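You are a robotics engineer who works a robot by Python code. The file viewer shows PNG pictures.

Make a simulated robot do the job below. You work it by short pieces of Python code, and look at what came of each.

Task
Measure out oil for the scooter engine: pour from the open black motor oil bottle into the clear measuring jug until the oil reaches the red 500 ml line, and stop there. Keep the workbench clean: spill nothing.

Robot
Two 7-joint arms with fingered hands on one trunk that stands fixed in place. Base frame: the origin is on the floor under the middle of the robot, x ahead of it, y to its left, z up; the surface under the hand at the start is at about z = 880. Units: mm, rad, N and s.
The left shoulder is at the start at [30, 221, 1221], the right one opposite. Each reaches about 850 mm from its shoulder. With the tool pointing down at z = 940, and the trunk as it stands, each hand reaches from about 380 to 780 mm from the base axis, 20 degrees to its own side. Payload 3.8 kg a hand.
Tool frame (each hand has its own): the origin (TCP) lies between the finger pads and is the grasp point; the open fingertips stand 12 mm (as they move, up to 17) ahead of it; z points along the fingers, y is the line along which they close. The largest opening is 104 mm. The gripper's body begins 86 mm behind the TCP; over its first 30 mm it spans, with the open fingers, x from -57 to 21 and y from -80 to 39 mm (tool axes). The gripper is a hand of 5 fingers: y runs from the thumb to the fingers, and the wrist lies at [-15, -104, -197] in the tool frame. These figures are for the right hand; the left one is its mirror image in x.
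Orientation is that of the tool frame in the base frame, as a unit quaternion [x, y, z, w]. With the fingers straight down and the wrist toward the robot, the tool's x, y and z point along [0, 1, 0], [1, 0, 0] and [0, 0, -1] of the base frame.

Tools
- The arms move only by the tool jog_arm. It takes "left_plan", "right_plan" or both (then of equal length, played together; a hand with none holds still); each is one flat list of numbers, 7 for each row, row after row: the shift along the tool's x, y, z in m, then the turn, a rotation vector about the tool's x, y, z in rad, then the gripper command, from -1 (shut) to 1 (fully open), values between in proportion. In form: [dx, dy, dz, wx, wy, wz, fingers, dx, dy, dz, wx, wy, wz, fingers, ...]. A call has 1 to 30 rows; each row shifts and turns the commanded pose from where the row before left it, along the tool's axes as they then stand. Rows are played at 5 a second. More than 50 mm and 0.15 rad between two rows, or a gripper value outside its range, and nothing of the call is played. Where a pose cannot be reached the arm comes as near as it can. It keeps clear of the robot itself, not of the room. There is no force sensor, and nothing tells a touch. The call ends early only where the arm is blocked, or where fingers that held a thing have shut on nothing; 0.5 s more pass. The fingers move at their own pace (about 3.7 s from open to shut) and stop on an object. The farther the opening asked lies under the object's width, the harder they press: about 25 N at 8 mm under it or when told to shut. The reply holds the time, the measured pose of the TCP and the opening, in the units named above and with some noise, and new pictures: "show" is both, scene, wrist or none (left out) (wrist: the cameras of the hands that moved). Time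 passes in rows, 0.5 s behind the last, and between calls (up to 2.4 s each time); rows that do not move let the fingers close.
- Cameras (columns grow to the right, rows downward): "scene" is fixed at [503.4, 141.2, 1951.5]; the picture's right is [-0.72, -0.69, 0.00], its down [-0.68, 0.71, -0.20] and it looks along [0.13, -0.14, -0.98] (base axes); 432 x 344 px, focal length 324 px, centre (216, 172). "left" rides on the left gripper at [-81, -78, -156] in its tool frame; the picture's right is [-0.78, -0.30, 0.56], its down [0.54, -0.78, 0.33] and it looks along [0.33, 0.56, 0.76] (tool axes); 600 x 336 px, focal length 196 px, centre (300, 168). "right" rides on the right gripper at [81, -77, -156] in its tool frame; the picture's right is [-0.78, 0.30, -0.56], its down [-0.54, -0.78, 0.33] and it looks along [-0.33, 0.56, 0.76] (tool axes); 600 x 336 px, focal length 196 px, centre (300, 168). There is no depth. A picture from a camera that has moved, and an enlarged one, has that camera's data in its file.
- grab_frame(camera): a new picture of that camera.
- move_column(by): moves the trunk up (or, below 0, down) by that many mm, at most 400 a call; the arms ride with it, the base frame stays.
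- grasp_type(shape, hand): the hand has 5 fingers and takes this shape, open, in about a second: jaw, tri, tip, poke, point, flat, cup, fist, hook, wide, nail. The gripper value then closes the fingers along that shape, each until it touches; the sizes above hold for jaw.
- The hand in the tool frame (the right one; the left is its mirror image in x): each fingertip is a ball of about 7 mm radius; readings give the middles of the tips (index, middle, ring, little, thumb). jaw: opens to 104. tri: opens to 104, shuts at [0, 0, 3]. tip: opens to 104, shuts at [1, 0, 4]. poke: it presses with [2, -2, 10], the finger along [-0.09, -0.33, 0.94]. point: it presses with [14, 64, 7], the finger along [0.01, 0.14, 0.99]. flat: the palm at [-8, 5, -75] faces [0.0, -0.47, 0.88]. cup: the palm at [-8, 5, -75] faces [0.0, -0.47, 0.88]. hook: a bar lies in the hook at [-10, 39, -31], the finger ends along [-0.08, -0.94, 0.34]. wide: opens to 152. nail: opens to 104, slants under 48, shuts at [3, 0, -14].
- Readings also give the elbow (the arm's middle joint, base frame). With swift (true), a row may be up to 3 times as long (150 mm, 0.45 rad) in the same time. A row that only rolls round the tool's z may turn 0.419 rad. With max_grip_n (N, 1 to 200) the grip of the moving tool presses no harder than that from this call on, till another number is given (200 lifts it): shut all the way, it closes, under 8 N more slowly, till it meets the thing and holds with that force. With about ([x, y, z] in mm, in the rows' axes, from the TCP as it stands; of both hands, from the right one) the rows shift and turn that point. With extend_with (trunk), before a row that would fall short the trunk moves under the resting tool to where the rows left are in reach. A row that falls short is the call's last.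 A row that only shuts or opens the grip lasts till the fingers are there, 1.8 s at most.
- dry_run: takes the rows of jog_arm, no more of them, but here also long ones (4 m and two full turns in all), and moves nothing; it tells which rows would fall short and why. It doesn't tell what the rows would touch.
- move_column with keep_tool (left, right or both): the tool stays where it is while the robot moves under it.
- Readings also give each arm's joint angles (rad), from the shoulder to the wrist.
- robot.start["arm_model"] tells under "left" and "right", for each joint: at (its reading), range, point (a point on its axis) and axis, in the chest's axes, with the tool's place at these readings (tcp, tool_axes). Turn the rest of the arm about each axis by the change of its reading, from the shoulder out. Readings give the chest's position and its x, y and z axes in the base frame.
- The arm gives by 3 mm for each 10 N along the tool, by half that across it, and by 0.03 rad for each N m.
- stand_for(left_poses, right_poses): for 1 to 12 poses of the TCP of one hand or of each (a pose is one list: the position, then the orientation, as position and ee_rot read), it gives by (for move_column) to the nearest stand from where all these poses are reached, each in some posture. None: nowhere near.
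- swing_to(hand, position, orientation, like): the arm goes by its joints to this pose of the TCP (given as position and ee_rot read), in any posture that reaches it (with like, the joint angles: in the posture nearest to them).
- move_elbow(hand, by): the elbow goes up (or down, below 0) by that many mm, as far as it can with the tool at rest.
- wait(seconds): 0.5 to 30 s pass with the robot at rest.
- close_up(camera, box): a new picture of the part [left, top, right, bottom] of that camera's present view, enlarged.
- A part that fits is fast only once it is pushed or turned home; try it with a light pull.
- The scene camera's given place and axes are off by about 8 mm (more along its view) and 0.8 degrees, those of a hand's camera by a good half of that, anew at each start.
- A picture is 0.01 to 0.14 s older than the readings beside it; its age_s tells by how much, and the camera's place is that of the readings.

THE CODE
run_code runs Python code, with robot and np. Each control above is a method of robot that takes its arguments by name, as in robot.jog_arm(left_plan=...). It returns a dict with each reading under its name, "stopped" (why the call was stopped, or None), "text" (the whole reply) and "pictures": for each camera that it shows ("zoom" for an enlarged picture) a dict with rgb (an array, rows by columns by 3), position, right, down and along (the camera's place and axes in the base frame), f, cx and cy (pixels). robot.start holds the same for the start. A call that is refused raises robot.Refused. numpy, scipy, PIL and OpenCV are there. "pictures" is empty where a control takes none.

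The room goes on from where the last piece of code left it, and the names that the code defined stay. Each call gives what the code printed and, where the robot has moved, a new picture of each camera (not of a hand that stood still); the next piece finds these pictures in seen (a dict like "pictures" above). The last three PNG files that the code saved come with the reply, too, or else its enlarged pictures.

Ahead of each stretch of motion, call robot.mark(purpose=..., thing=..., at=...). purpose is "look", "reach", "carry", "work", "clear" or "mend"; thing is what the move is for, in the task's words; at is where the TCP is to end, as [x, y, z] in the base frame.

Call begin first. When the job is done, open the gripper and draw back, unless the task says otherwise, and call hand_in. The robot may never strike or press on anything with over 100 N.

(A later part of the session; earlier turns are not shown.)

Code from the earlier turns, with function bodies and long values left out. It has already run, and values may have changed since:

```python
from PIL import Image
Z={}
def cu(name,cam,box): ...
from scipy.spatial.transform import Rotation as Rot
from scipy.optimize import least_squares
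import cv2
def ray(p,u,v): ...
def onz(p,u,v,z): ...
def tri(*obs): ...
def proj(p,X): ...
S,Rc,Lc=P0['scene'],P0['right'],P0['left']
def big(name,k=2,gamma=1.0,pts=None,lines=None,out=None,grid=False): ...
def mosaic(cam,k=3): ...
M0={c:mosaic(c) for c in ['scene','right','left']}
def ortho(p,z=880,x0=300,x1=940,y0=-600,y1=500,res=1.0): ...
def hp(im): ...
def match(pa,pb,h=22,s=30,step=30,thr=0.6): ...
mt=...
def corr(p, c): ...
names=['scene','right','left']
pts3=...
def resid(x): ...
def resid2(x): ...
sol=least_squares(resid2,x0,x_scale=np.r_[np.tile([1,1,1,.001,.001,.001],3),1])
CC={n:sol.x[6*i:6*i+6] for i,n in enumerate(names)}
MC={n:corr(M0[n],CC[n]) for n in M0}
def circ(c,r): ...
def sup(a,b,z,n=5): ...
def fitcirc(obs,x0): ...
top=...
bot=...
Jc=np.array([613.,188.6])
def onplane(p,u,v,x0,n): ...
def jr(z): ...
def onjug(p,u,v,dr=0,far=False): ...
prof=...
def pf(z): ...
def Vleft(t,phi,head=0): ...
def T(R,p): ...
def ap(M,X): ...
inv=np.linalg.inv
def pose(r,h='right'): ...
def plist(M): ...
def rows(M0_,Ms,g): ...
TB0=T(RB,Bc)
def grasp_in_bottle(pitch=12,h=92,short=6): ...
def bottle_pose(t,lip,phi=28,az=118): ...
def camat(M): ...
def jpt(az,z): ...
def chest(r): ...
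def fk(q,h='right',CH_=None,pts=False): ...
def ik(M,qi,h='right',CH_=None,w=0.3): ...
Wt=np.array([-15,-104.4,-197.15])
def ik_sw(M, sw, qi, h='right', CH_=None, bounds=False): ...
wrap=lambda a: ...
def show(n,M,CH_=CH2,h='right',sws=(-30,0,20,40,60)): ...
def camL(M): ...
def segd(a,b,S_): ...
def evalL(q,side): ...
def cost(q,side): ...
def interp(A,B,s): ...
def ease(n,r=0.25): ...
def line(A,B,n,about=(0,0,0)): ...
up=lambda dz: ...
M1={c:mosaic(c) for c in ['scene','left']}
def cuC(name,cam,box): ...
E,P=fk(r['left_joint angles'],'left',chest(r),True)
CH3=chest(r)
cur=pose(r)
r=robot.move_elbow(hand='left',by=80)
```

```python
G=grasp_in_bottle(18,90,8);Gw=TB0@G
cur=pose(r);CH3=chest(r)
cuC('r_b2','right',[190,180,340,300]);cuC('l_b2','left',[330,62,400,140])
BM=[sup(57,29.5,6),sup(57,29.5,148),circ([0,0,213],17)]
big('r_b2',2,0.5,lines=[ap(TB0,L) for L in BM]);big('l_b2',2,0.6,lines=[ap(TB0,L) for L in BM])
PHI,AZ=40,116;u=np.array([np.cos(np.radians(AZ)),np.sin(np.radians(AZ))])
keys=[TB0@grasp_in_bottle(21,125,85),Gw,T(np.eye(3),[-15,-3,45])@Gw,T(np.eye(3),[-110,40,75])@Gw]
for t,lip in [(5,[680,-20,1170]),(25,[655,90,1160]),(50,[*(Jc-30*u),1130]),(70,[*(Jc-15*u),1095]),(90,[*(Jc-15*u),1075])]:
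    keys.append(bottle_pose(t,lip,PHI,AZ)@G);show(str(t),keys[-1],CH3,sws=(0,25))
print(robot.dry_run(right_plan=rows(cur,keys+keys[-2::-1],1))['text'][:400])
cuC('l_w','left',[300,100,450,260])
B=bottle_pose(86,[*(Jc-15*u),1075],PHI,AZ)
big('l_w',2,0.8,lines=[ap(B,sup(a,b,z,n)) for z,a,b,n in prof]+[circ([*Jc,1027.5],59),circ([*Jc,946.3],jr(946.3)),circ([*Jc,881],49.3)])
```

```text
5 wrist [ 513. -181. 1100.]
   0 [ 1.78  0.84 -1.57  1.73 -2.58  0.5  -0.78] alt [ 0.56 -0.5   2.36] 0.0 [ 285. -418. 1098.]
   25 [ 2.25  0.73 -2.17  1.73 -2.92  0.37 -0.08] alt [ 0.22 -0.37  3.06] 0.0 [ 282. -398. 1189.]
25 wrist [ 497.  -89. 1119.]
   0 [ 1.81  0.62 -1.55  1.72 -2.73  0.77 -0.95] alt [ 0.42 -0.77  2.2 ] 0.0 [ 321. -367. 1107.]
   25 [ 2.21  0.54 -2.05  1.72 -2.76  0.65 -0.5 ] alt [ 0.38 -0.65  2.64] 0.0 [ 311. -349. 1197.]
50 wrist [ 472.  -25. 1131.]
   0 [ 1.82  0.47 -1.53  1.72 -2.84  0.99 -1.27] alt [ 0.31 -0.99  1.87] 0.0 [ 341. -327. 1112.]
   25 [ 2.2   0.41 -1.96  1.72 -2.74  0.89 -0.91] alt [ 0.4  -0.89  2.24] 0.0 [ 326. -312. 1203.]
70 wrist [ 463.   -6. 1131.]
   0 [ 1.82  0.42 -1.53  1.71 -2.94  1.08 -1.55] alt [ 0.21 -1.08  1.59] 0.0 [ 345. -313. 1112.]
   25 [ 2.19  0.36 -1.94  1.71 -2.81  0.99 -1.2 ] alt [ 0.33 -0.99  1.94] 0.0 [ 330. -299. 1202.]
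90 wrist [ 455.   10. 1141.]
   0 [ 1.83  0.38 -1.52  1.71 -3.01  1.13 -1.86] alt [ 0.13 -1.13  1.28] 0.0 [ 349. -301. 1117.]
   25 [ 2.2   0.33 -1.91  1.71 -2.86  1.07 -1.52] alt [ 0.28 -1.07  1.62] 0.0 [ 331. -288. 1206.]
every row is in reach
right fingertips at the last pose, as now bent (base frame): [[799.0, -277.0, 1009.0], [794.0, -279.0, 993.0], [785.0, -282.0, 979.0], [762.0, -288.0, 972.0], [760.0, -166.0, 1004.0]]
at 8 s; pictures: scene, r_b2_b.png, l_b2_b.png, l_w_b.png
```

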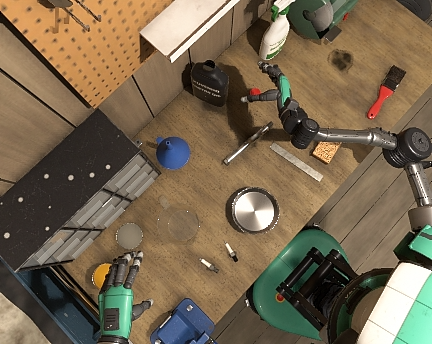

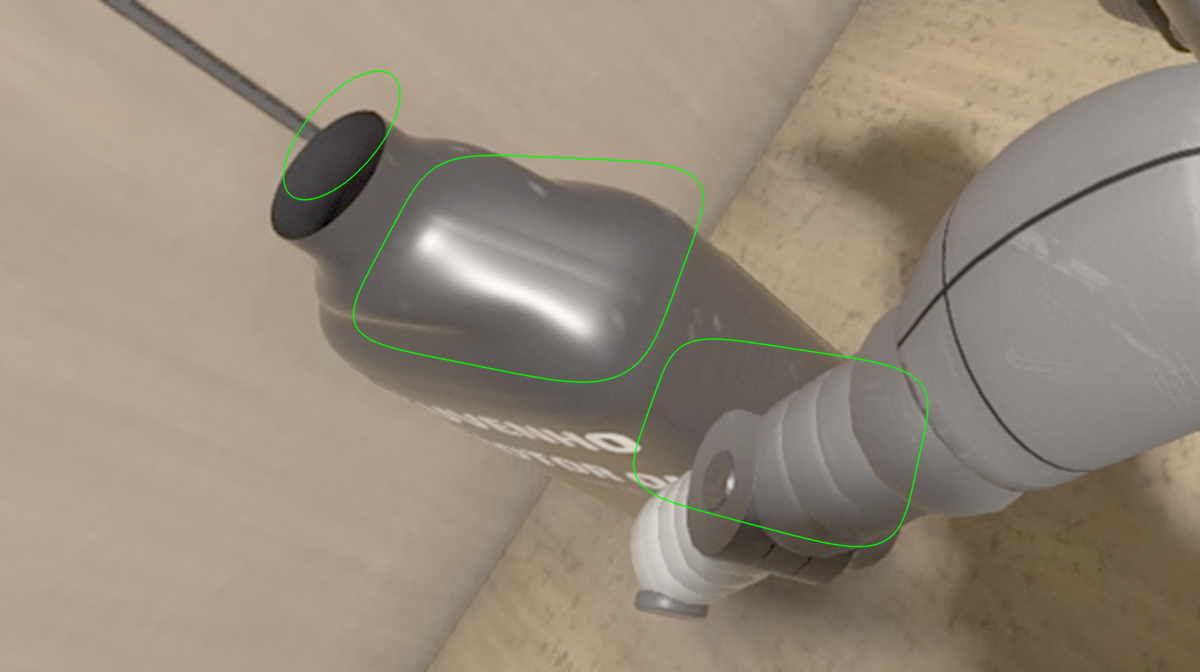

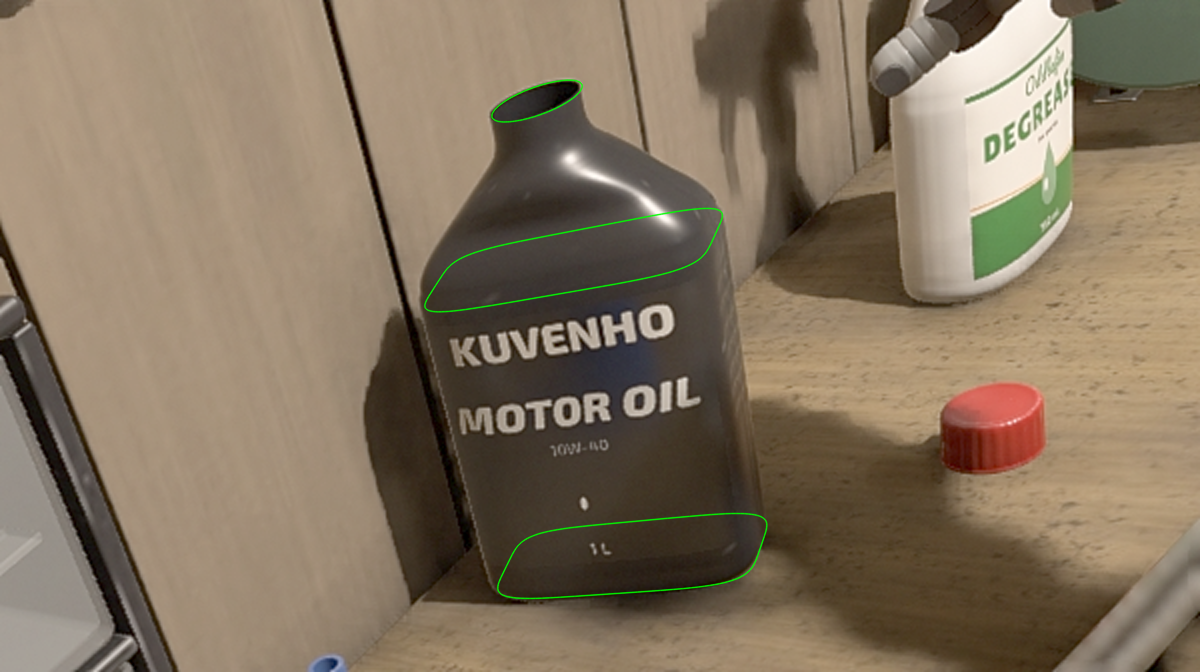

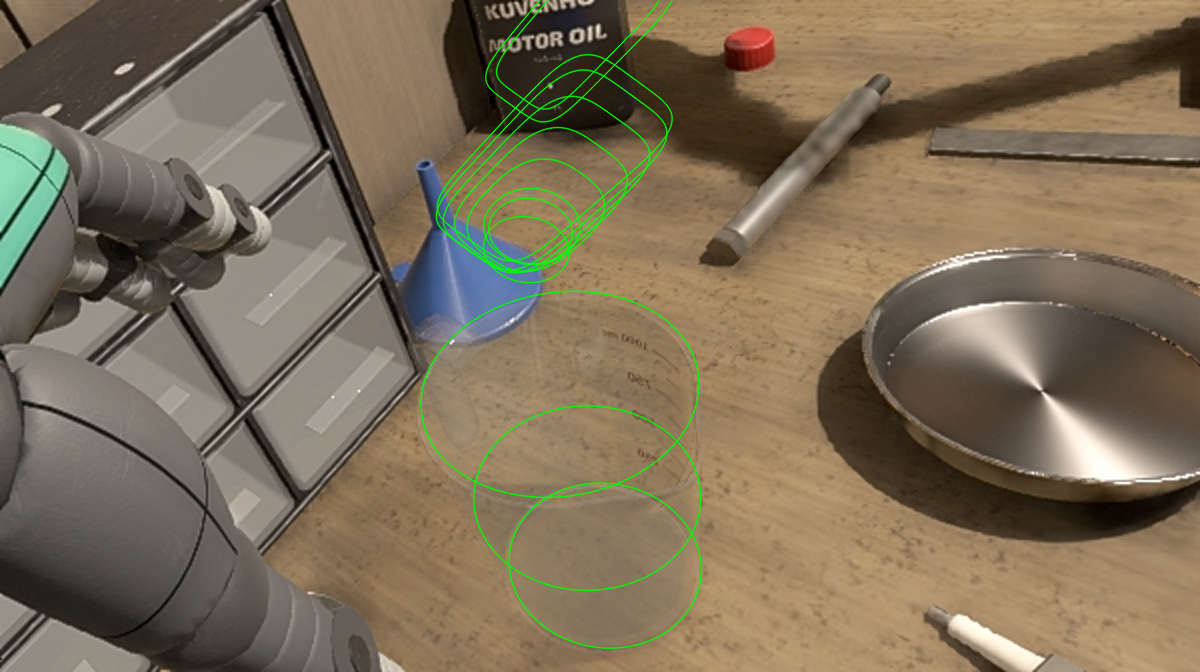

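```python
M2={c:mosaic(c) for c in ['scene','left','right']}
V={'s':('scene',M0['scene']),'r0':('right',M0['right']),'l0':('left',M0['left']),'l1':('left',M1['left']),'l2':('left',M2['left']),'r2':('right',M2['right'])}
MT={('s','r0'):mt[('scene','right')],('s','l0'):mt[('scene','left')],('l0','r0'):mt[('left','right')]}
for k,sp in [('l1',M1['scene']),('l2',M2['scene']),('r2',M2['scene'])]:
    v=match(corr(sp,CC['scene']),corr(V[k][1],CC[V[k][0]]))
    if len(v)>8:
        H,msk=cv2.findHomography(np.array([m[2][:2] for m in v]),np.array([(m[2]+m[3])[:2] for m in v]),cv2.RANSAC,0.8)
        v=[m for m,o in zip(v,msk.ravel()) if o];MT[('s',k)]=v
    print(k,len(v),np.median([m[3] for m in v],0))
def tom(p,key,u_,v_):
    m=V[key][1];return (key,(u_-p['cx'])/p['f']*m['f']+m['cx'],(v_-p['cy'])/p['f']*m['f']+m['cy'])
PT=[[tom(p,{'scene':'s','right':'r0','left':'l0'}[n],a,b) for n,p,a,b in ob] for ob in pts3]
PT[0]+=[tom(Z['r_b2'],'r2',616/2,443/2),tom(Z['l_b2'],'l2',656/2,322/2)]
PT[3]+=[tom(Z['r_b2'],'r2',647/2,477/2),tom(Z['l_b2'],'l2',640/2,400/2)]
PT[4]+=[tom(Z['l_b2'],'l2',584/2,503/2)]
PT[-1]+=[tom(Z['r_b2'],'r2',329/2,175/2),tom(Z['l_b2'],'l2',536/2,101/2)]
keysV=['r0','l0','l1','l2','r2']
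def cams(x):
    C={n:x[6*i:6*i+6] for i,n in enumerate(names)}
    out={k:corr(p,C[n]) for k,(n,p) in V.items()}
    for i,k in enumerate(keysV): out[k]=corr(out[k],x[19+6*i:25+6*i])
    return C,out
def resid3(x):
    C,c=cams(x);zt=x[18];rr=[]
    for (a,b),v in MT.items():
        for ua,ub,_,_ in v[::3]: rr+=list((onz(c[a],*ua,zt)-onz(c[b],*ub,zt))[:2]/0.5)
    for ob in PT: rr+=list(np.array(tri(*[(c[k],a,b) for k,a,b in ob])[1])/0.5)
    rr=list(np.array(rr)*1071.5/(c['s']['position'][2]-zt))
    rr+=list(C['scene'][:3]/np.array([5,5,9]))+list(C['scene'][3:]/0.009)
    for n in names[1:]: rr+=list(C[n][:3]/np.array([3,3,5]))+list(C[n][3:]/0.005)
    rr.append((zt-880)/3);rr+=list(x[19:]/np.tile([.4,.4,.4,.001,.001,.001],5))
    return np.array(rr)
s3=least_squares(resid3,np.r_[sol.x,np.zeros(30)],x_scale=np.r_[np.tile([1,1,1,.001,.001,.001],3),1,np.tile([1,1,1,.001,.001,.001],5)],max_nfev=40)
print(s3.x[:18].reshape(3,6)*[1,1,1,1000,1000,1000],s3.x[18],s3.fun[-49:])
C3,c3=cams(s3.x)
for ob in PT: print(tri(*[(c3[k],a,b) for k,a,b in ob]))
Image.fromarray(M2['scene']['rgb'][100:500,520:1020]).resize((1000,800)).save('a.png')
```

```text
l1 170 [-0.707  2.651  0.   ]
l2 189 [-0.107  1.827  0.   ]
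r2 28 [ 0.004 12.916  0.   ]
[[-9.11  -4.621  2.548 -0.827 -1.56  -2.036]
 [-4.596 -3.513  4.352  5.911  0.962 -3.239]
 [-0.77   0.477 -0.394 -6.076 -0.396 -7.867]] 879.1867644505667 [-1.822 -0.924  0.283 -0.092 -0.173 -0.226 -1.532 -1.171  0.87   1.182  0.192 -0.648 -0.257  0.159 -0.079 -1.215 -0.079 -1.573 -0.271 -0.264 -0.017 -0.059
 -0.089  0.022  0.181 -0.469  0.028 -0.253  0.502 -0.249 -0.201  0.17  -0.517  0.687  0.577 -0.01   1.199  0.265  0.509 -0.44  -1.322  0.243 -1.313  0.06
 -0.139  0.129  0.325  0.016 -0.311]
(array([ 817.755, -178.232, 1006.672]), [0.33667901661969213, 0.43814548585891927, 0.5036687343879329, 0.29063589727718697, 0.525132342879926])
(array([ 879.194, -157.138,  973.333]), [0.2596387823966828, 0.25611012909467507, 0.15832047863770957])
(array([ 856.347, -164.126,  972.518]), [0.41963026095719136, 0.8589843574264142, 0.9890125186338911])
(array([ 828.193, -173.315,  975.111]), [0.6922920675593534, 0.6265072901940275, 0.18672692821747486, 0.9154078245078844, 0.30506294817103785])
(array([ 856.42 , -162.974,  931.43 ]), [0.20618094257413616, 0.22303675948200377, 0.17288219891098366, 0.03348180940886814])
(array([ 808.537, -183.726,  968.99 ]), [0.5586049571834063, 0.7074293462640463, 0.22959127713917482])
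(array([ 810.394,   45.595, 1004.723]), [0.2210649643108958, 0.22919747076032257, 0.3979112416522593])
(array([ 817.273,  206.672, 1180.257]), [0.03594816922235734, 0.035948169222481445])
(array([ 830.171,  246.511, 1180.581]), [0.021742707412897494, 0.021742707412858577])
(array([ 862.608,  286.565, 1180.207]), [0.05637432475097273, 0.056374324750838645])
(array([ 907.882,  324.923, 1180.014]), [0.18133732547868397, 0.18133732547882256])
(array([ 908.383,  404.031, 1180.98 ]), [0.019370115584765354, 0.01937011558468443])
(array([ 862.636, -191.461, 1090.818]), [0.21372200255201892, 0.5339486949185146, 0.25040438075841404, 0.35635966235422833])
at 8 s; pictures: a.png
```

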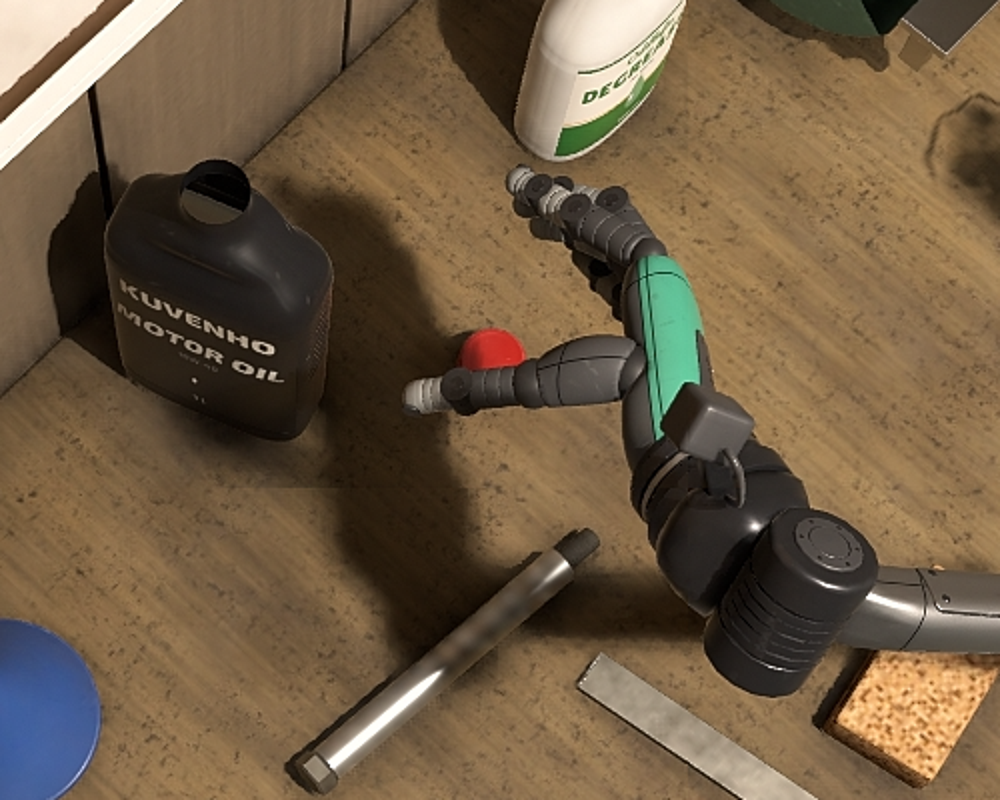

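```python
tips=ap(pose(r),r['right_fingertips'])
for nm,c in [('old',MC['scene']),('new',c3['s'])]:
    print(nm,onz(c,728,298.5,tips[4,2])-tips[4],onz(c,780,190,tips[0,2])-tips[0])
print('thumb tri',tri((c3['s'],728,298.5),(c3['l2'],*tom(Z['l_b2'],'l2',893/2,72/2)[1:])),tips[4])
CC={n:np.array(C3[n]) for n in names}
def conv(obs):
    out=[]
    for p,a,b in obs:
        k={1951:'s',1396:'r0',1456:'l0'}[min((1951,1396,1456),key=lambda z:abs(z-p['position'][2]))]
        out.append((c3[k],*tom(p,k,a,b)[1:]))
    return out
print(fitcirc(conv(top)+[(c3['l2'],*tom(Z['l_jug2'],'l2',a/2,b/2)[1:]) for a,b in [(314,235),(345,320),(420,375),(580,41),(700,66),(765,130)]],[604,187,1040,60]))
print(fitcirc(conv(bot)+[(c3['l2'],*tom(Z['l_jug2'],'l2',a/2,b/2)[1:]) for a,b in [(463,480),(615,356),(640,638),(790,510)]],[604,187,885,50]))
```

```text
old [-2.301 -5.152  0.   ] [-2.836 -7.195  0.   ]
new [1.674 0.116 0.   ] [ 1.775 -1.349  0.   ]
thumb tri (array([ 721.506, -180.707, 1091.657]), [0.011174058992567262, 0.011174058992611022]) [ 719.536 -180.381 1092.837]
(array([ 614.801,  193.008, 1024.949,   59.089]), np.float64(1.879638080409137))
(array([615.151, 192.597, 881.45 ,  49.043]), np.float64(1.8100631118257269))
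at 8 s; pictures: none, as the robot has not moved
```

```python
Bc=np.array([861.5,-191.5,879.3]);Jc=np.array([614.,192.9]);Byaw=np.radians(17.7);RB=Rot.from_euler('z',Byaw).as_matrix();TB0=T(RB,Bc)
cuC('s_hand','scene',[232,50,312,130]);cuC('l_hand','left',[385,5,505,80])
def handplan(p,M,x=0,k=5,extra=[]):
    ys=np.arange(-100,100,1/k);zs=np.arange(70,-130,-1/k)
    Zz,Y=np.meshgrid(zs,ys,indexing='ij')
    uv=proj(p,ap(M,np.c_[np.full(Y.size,x),Y.ravel(),Zz.ravel()])).reshape(Y.shape+(2,)).astype(np.float32)-.5
    im=cv2.remap((255*(p['rgb']/255.)**.6).astype(np.uint8),uv[...,0],uv[...,1],cv2.INTER_CUBIC)
    for y in range(-100,100,20): cv2.line(im,((y+100)*k,0),((y+100)*k,200*k),(255,255,255),1);cv2.putText(im,str(y),((y+100)*k+2,14),0,.5,(0,0,255),1)
    for z in range(60,-130,-20): cv2.line(im,(0,(70-z)*k),(200*k,(70-z)*k),(255,255,255),1);cv2.putText(im,str(z),(2,(70-z)*k-2),0,.5,(0,0,255),1)
    for L in extra: cv2.polylines(im,[np.c_[(L[:,1]+100)*k,(70-L[:,2])*k].astype(np.int32)],False,(0,255,0),1)
    return im
Image.fromarray(handplan(Z['s_hand'],pose(r),0,extra=[ap(inv(G),sup(57,29.5,90))])).save('a.png');big('l_hand',2,0.6);big('s_hand',3,0.6)
print(ap(inv(pose(r)),Z['s_hand']['position']),ap(inv(pose(r)),Z['l_hand']['position']))
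```

```text
[ 736.133 -432.956 -445.266] [ 156.628 -675.658 -179.846]
at 8 s; pictures: a.png, l_hand_b.png, s_hand_b.png
```

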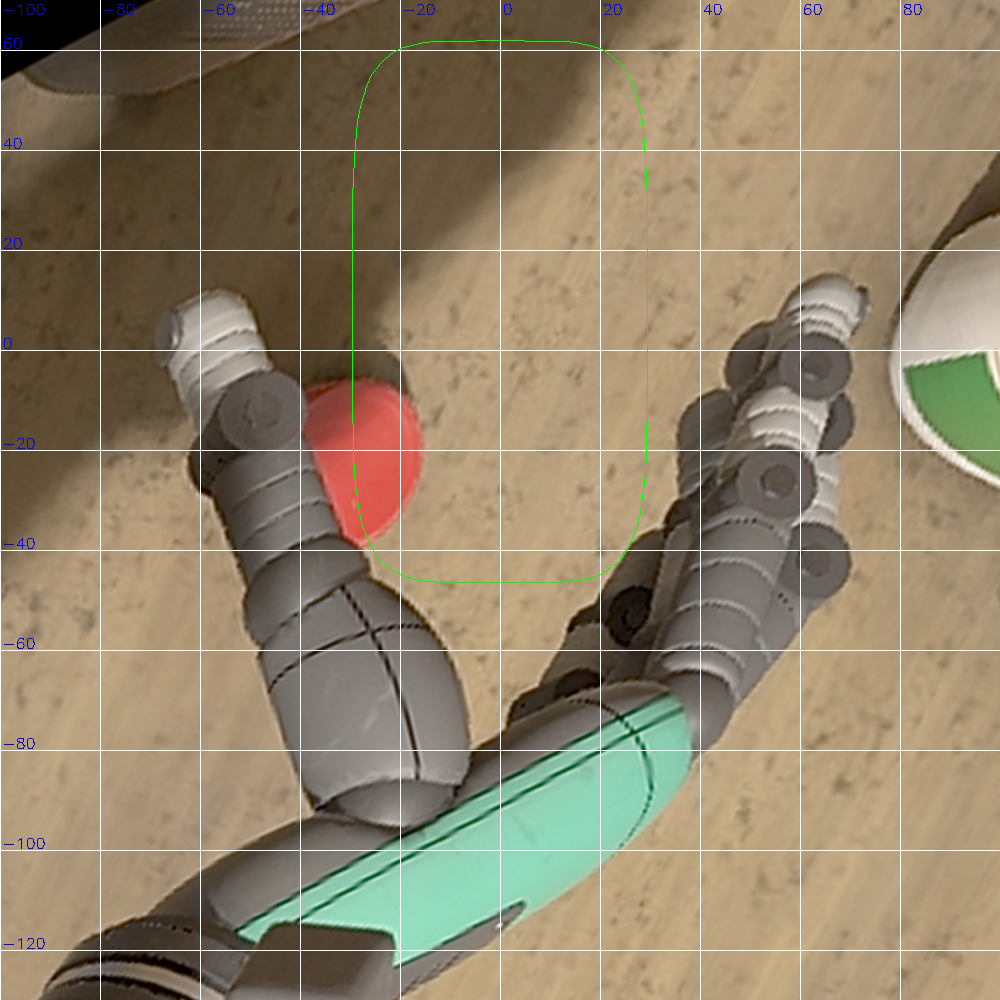

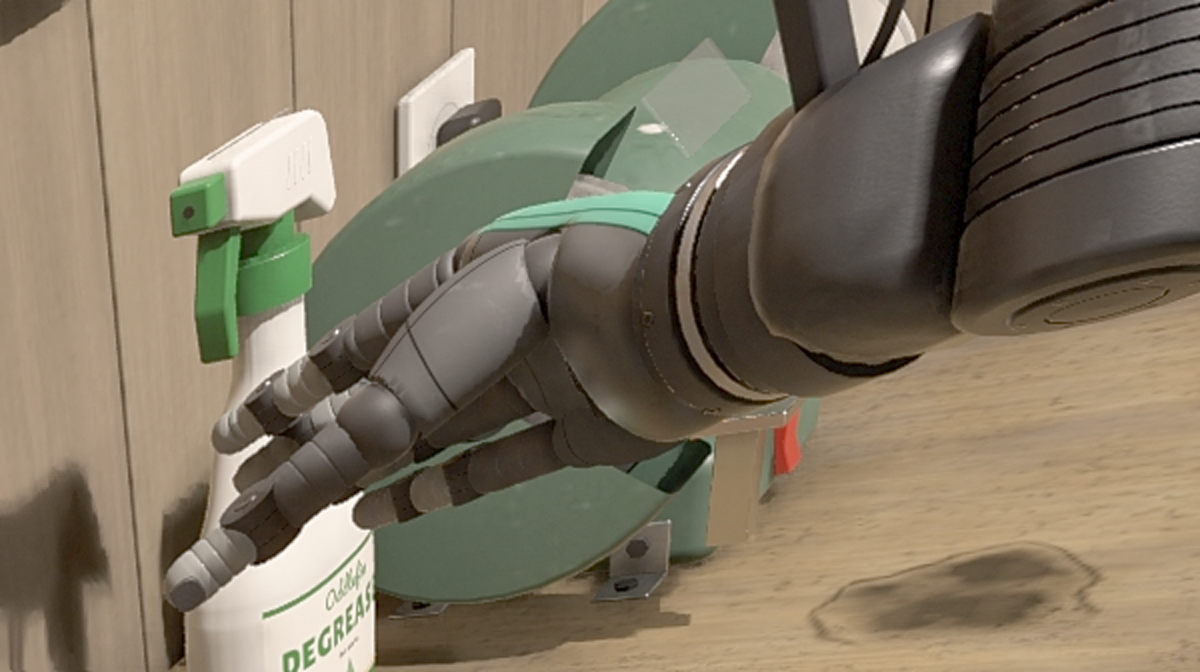

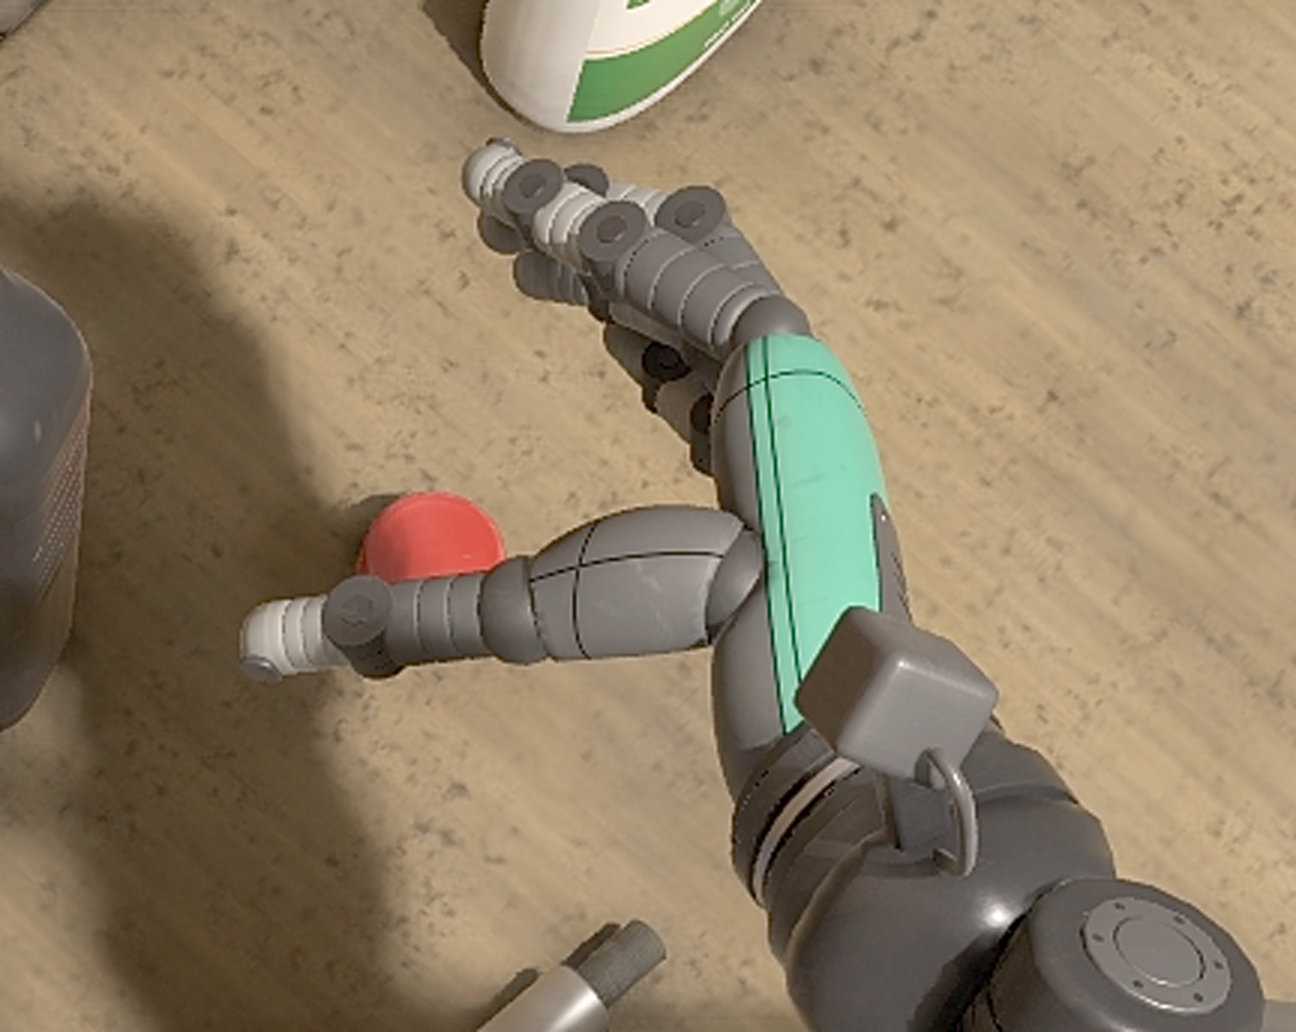

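```python
def gib(pitch,h,short,yaw,lat=0):
    M=grasp_in_bottle(pitch,h,short);M[:3,:3]=Rot.from_euler('z',yaw,degrees=True).as_matrix()@M[:3,:3];M[1,3]+=lat;return M
G=gib(16,90,13,-5);Gw=TB0@G
cur=pose(r)
from math import comb
def bez(Ps,s):
    n=len(Ps)-1;return sum(comb(n,i)*(1-s)**(n-i)*s**i*np.array(P,float) for i,P in enumerate(Ps))
def curve(A,B,mids,n,rr=0.25):
    return [T(interp(A,B,s)[:3,:3],bez([A[:3,3],*mids,B[:3,3]],s)) for s in ease(n,rr)]
path=curve(cur,Gw,[Gw[:3,3]-85*RB[:,0]+[0,0,15]],13,0.35)
rp=rows(cur,path,1)
d=robot.dry_run(right_plan=rp);print(d['text'])
def brief(r):
    print({k:r[k] for k in r if k in('clock','stopped','right_position','right_ee_rot','right_gripper_width','right_fingertips','right_joint angles','right_elbow','left_elbow','left_position','chest position')})
if 'fall short' not in ''.join(d.keys()):
    robot.mark(purpose='reach',thing='black motor oil bottle',at=list(map(float,Gw[:3,3])))
    r=robot.jog_arm(right_plan=rp);brief(r);CMD=Gw
    print(inv(Gw)@pose(r))
    cuC('s_hand','scene',[180,45,260,125]);cuC('l_hand','left',[330,62,440,140])
    Image.fromarray(handplan(Z['s_hand'],pose(r),0,extra=[ap(inv(pose(r))@TB0,sup(57,29.5,95))])).save('a.png');big('l_hand',2,0.6)
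```

```text
every row is in reach
right fingertips at the last pose, as now bent (base frame): [[865.0, -251.0, 974.0], [862.0, -253.0, 957.0], [853.0, -255.0, 942.0], [831.0, -258.0, 933.0], [837.0, -137.0, 969.0]]
{'stopped': None, 'clock': 11.2, 'left_position': [565.9, 325.2, 1177.6], 'left_elbow': [192.8, 483.1, 1137.3], 'right_position': [847.3, -194.8, 967.8], 'right_ee_rot': [0.796, 0.089, 0.595, -0.065], 'right_gripper_width': 103.5, 'right_fingertips': [[6.0, 58.6, 2.5], [-11.4, 59.1, 3.5], [-28.0, 58.1, 0.0], [-42.7, 56.9, -19.6], [-0.2, -59.5, 2.5]], 'right_joint angles': [1.805, 0.304, -1.972, 0.92, -2.787, 0.977, 0.021], 'right_elbow': [354.3, -283.0, 1096.6], 'chest position': [28.1, -0.0, 1104.8]}
[[ 1.     0.002 -0.008 -1.891]
 [-0.002  1.     0.001 -1.036]
 [ 0.008 -0.001  1.    -1.151]
 [ 0.     0.     0.     1.   ]]
at 11 s; pictures: scene, right, a.png, l_hand_b.png
```

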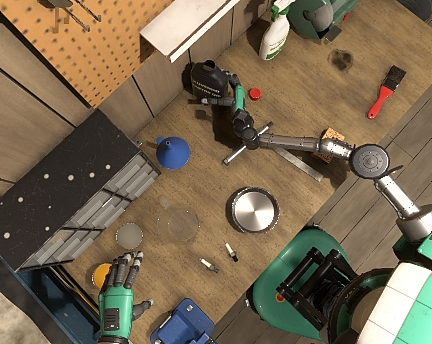

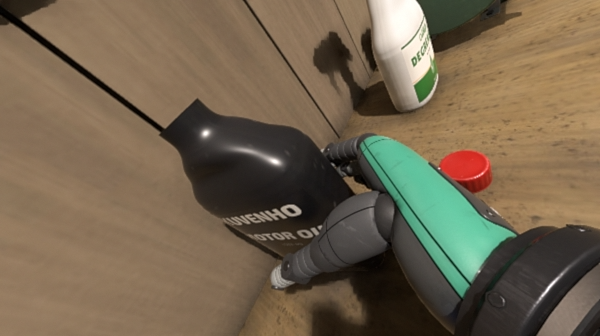

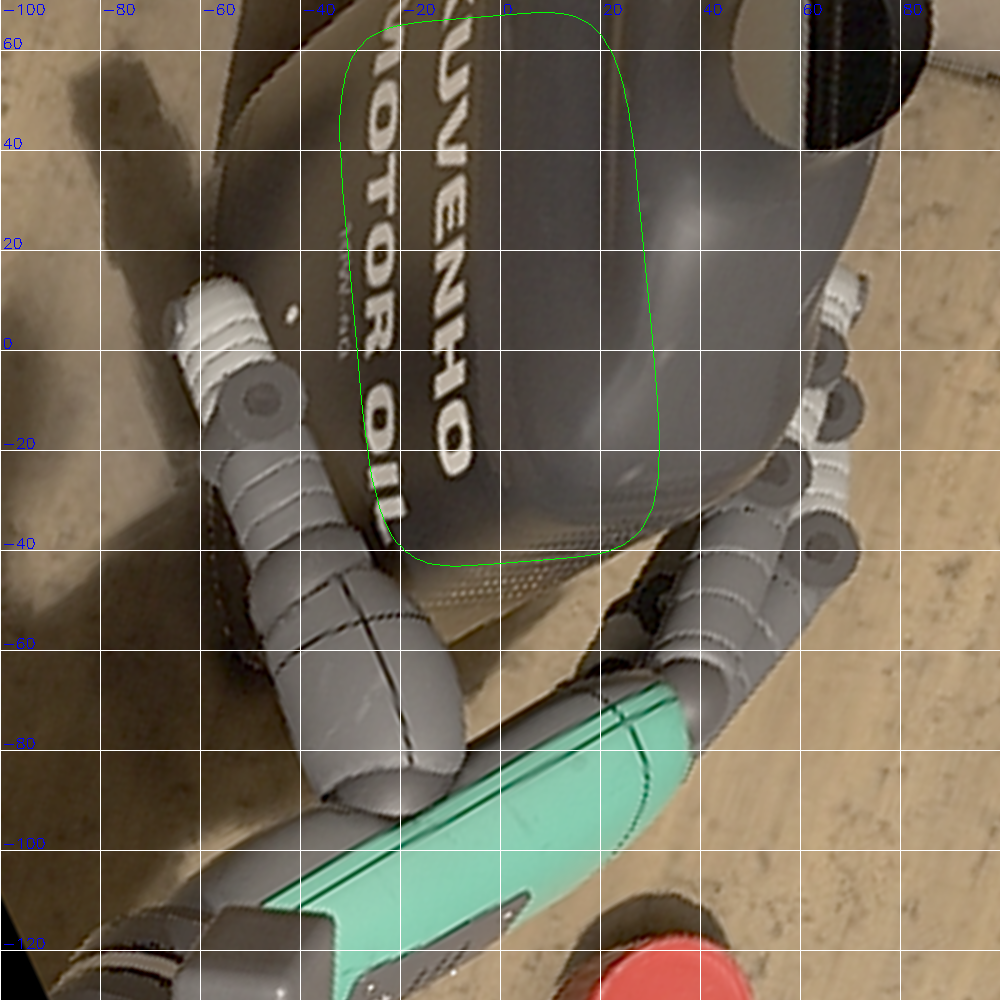

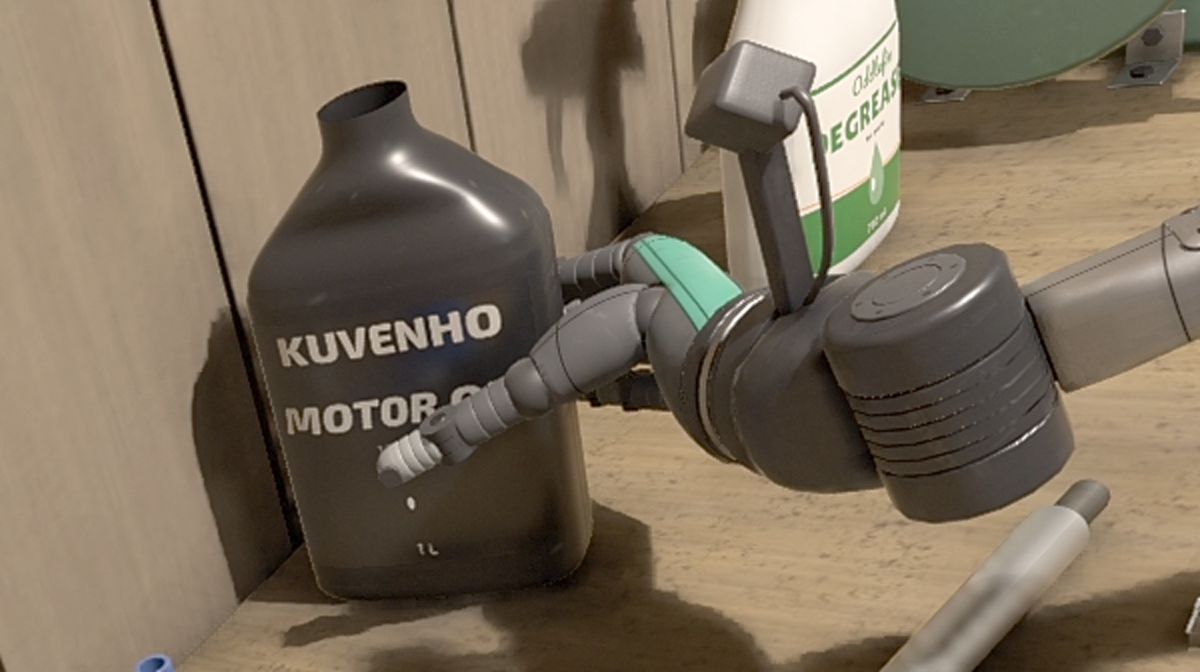

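```python
r_open=r
cuC('r_g0','right',[130,85,400,290]);Z['l_g0']=Z['l_hand'];Z['s_g0']=Z['s_hand']
robot.mark(purpose='reach',thing='black motor oil bottle',at=list(map(float,Gw[:3,3])))
r=robot.jog_arm(right_plan=[0,0,0,0,0,0,-1]*2);brief(r)
cuC('s_hand','scene',[180,45,260,125]);cuC('l_hand','left',[330,62,440,140]);cuC('r_g1','right',[130,85,400,290])
BM=[sup(57,29.5,6),sup(57,29.5,148),circ([0,0,212],17)]
Image.fromarray(handplan(Z['s_hand'],pose(r),0,extra=[ap(inv(pose(r))@TB0,sup(57,29.5,95))])).save('a.png');big('l_hand',2,0.6,lines=[ap(TB0,L) for L in BM]);big('r_g1',2,0.6,lines=[ap(TB0,L) for L in BM])
```

```text
{'stopped': None, 'clock': 14.3, 'left_position': [565.9, 325.4, 1177.6], 'left_elbow': [192.8, 483.1, 1137.3], 'right_position': [847.0, -194.6, 968.0], 'right_ee_rot': [0.795, 0.091, 0.596, -0.065], 'right_gripper_width': 46.3, 'right_fingertips': [[5.8, 32.8, 3.7], [-11.1, 32.4, 3.6], [-27.4, 33.6, -0.4], [-41.9, 32.0, -11.5], [0.0, -33.1, 3.1]], 'right_joint angles': [1.806, 0.307, -1.972, 0.923, -2.791, 0.979, 0.019], 'right_elbow': [354.3, -283.0, 1096.6], 'chest position': [28.2, 0.2, 1104.9]}
at 14 s; pictures: scene, right, a.png, l_hand_b.png, r_g1_b.png
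```

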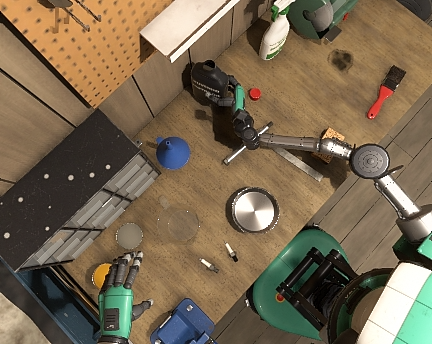

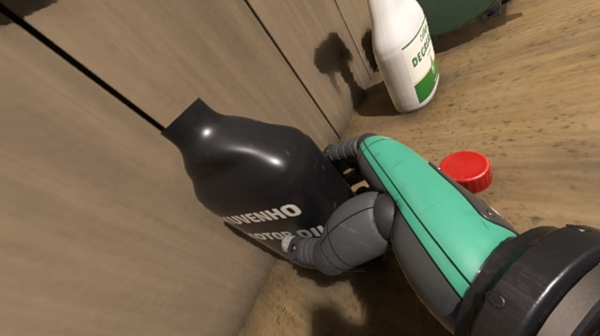

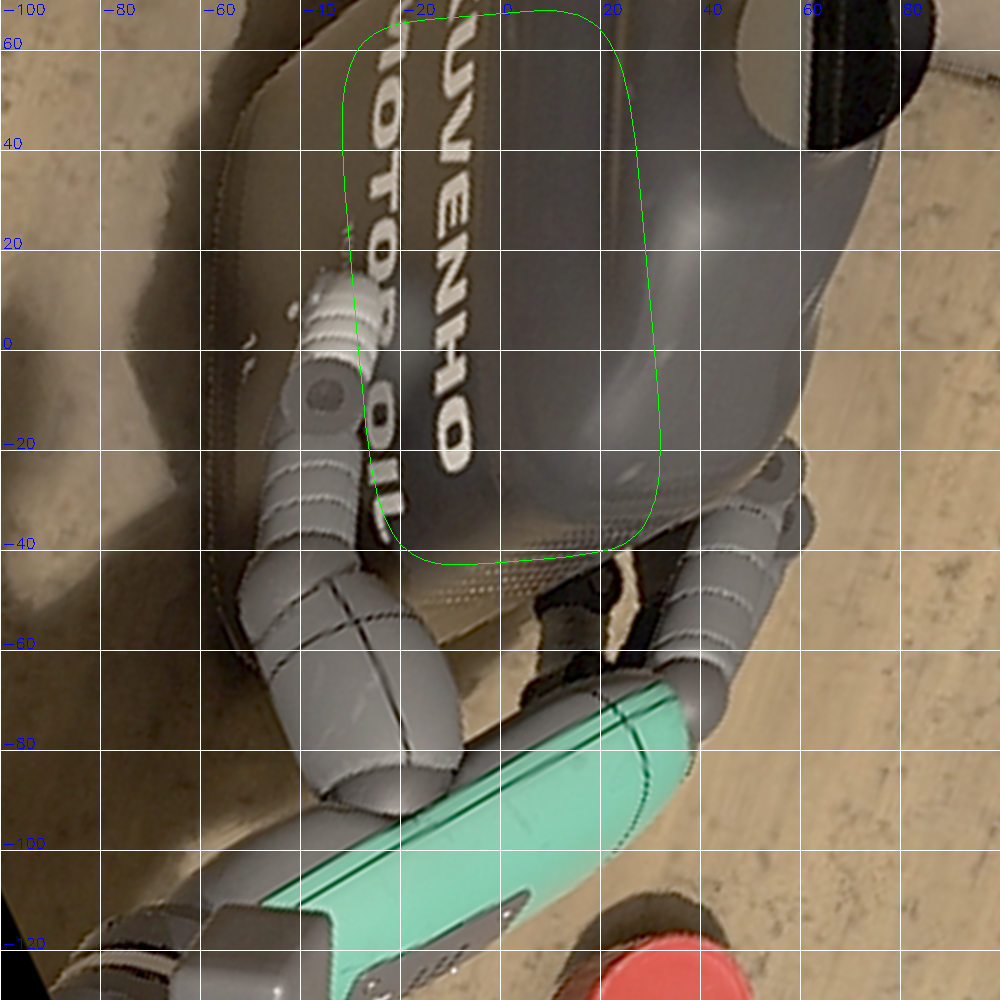

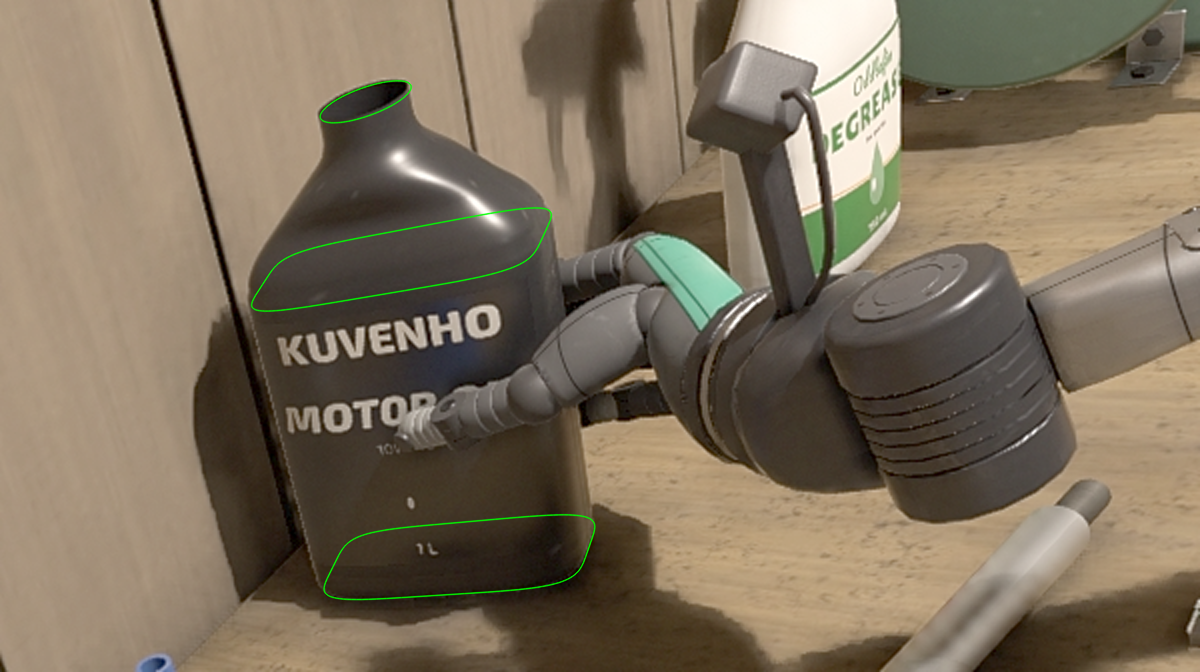

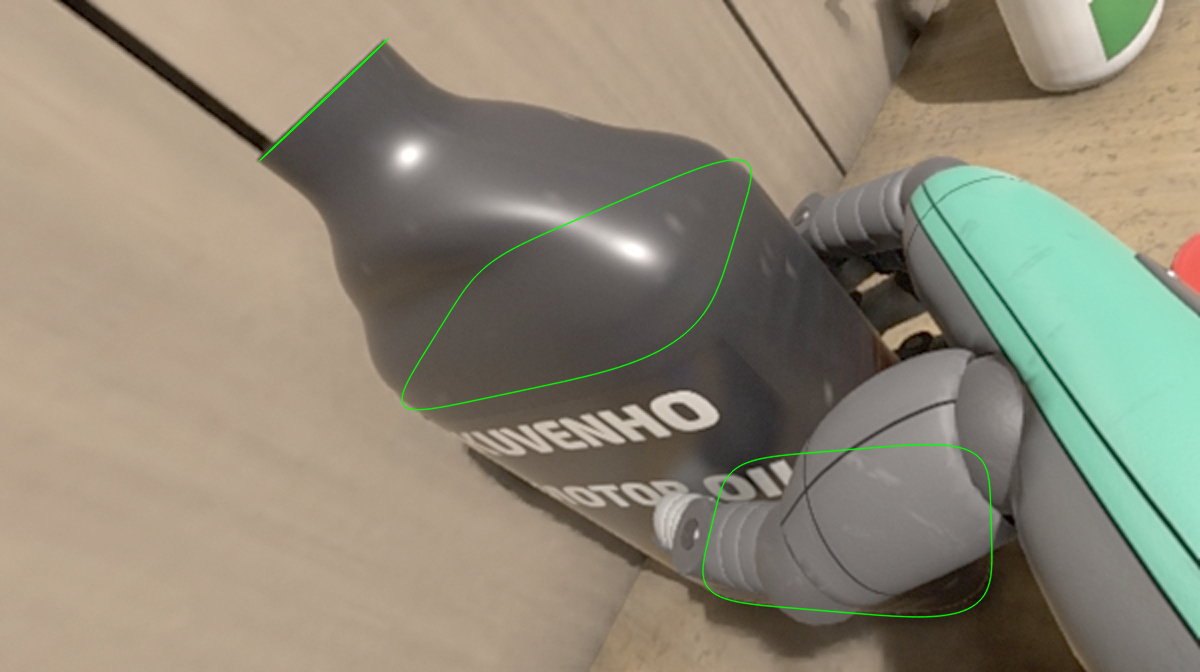

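```python
r_g=r;Gm=inv(TB0)@pose(r)
def go(path,g=-1,check=True,**kw):
    global CMD,r
    rp=rows(CMD,path,g)
    if check:
        d=robot.dry_run(right_plan=rp)
        if 'fall short' in ''.join(d.keys()): print(d['text']);raise RuntimeError('short')
    r=robot.jog_arm(right_plan=rp,**kw);CMD=path[-1];brief(r)
    D=inv(CMD)@pose(r);print('err',D[:3,3],np.degrees(Rot.from_matrix(D[:3,:3]).as_rotvec()))
    if r['stopped']: raise RuntimeError(r['stopped'])
L1=T(np.eye(3),[-25,-4,45])@Gw
robot.mark(purpose='carry',thing='black motor oil bottle',at=list(map(float,L1[:3,3])))
go(curve(CMD,L1,[Gw[:3,3]+[0,0,30]],6,0.4))
cuC('l_hand','left',[330,52,440,140]);cuC('r_g2','right',[130,85,400,290])
Bn=pose(r)@inv(Gm)
big('l_hand',2,0.6,lines=[ap(Bn,L) for L in BM]);big('r_g2',2,0.6,lines=[ap(Bn,L) for L in BM])
```

```text
{'stopped': None, 'clock': 16.6, 'left_position': [566.0, 326.0, 1176.4], 'left_elbow': [192.8, 483.1, 1137.3], 'right_position': [823.1, -198.7, 1015.6], 'right_ee_rot': [0.796, 0.089, 0.595, -0.067], 'right_gripper_width': 45.6, 'right_fingertips': [[5.2, 32.7, 3.5], [-11.7, 33.2, 3.9], [-27.4, 33.6, -0.4], [-41.9, 32.0, -11.5], [-1.5, -32.9, 3.3]], 'right_joint angles': [1.969, 0.412, -2.046, 1.166, -2.702, 1.066, 0.024], 'right_elbow': [341.8, -313.0, 1139.9], 'chest position': [30.1, 0.1, 1103.8]}
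err [ 1.022 -0.957 -1.152] [ 0.1   -0.44   0.016]
at 17 s; pictures: scene, right, l_hand_b.png, r_g2_b.png
```

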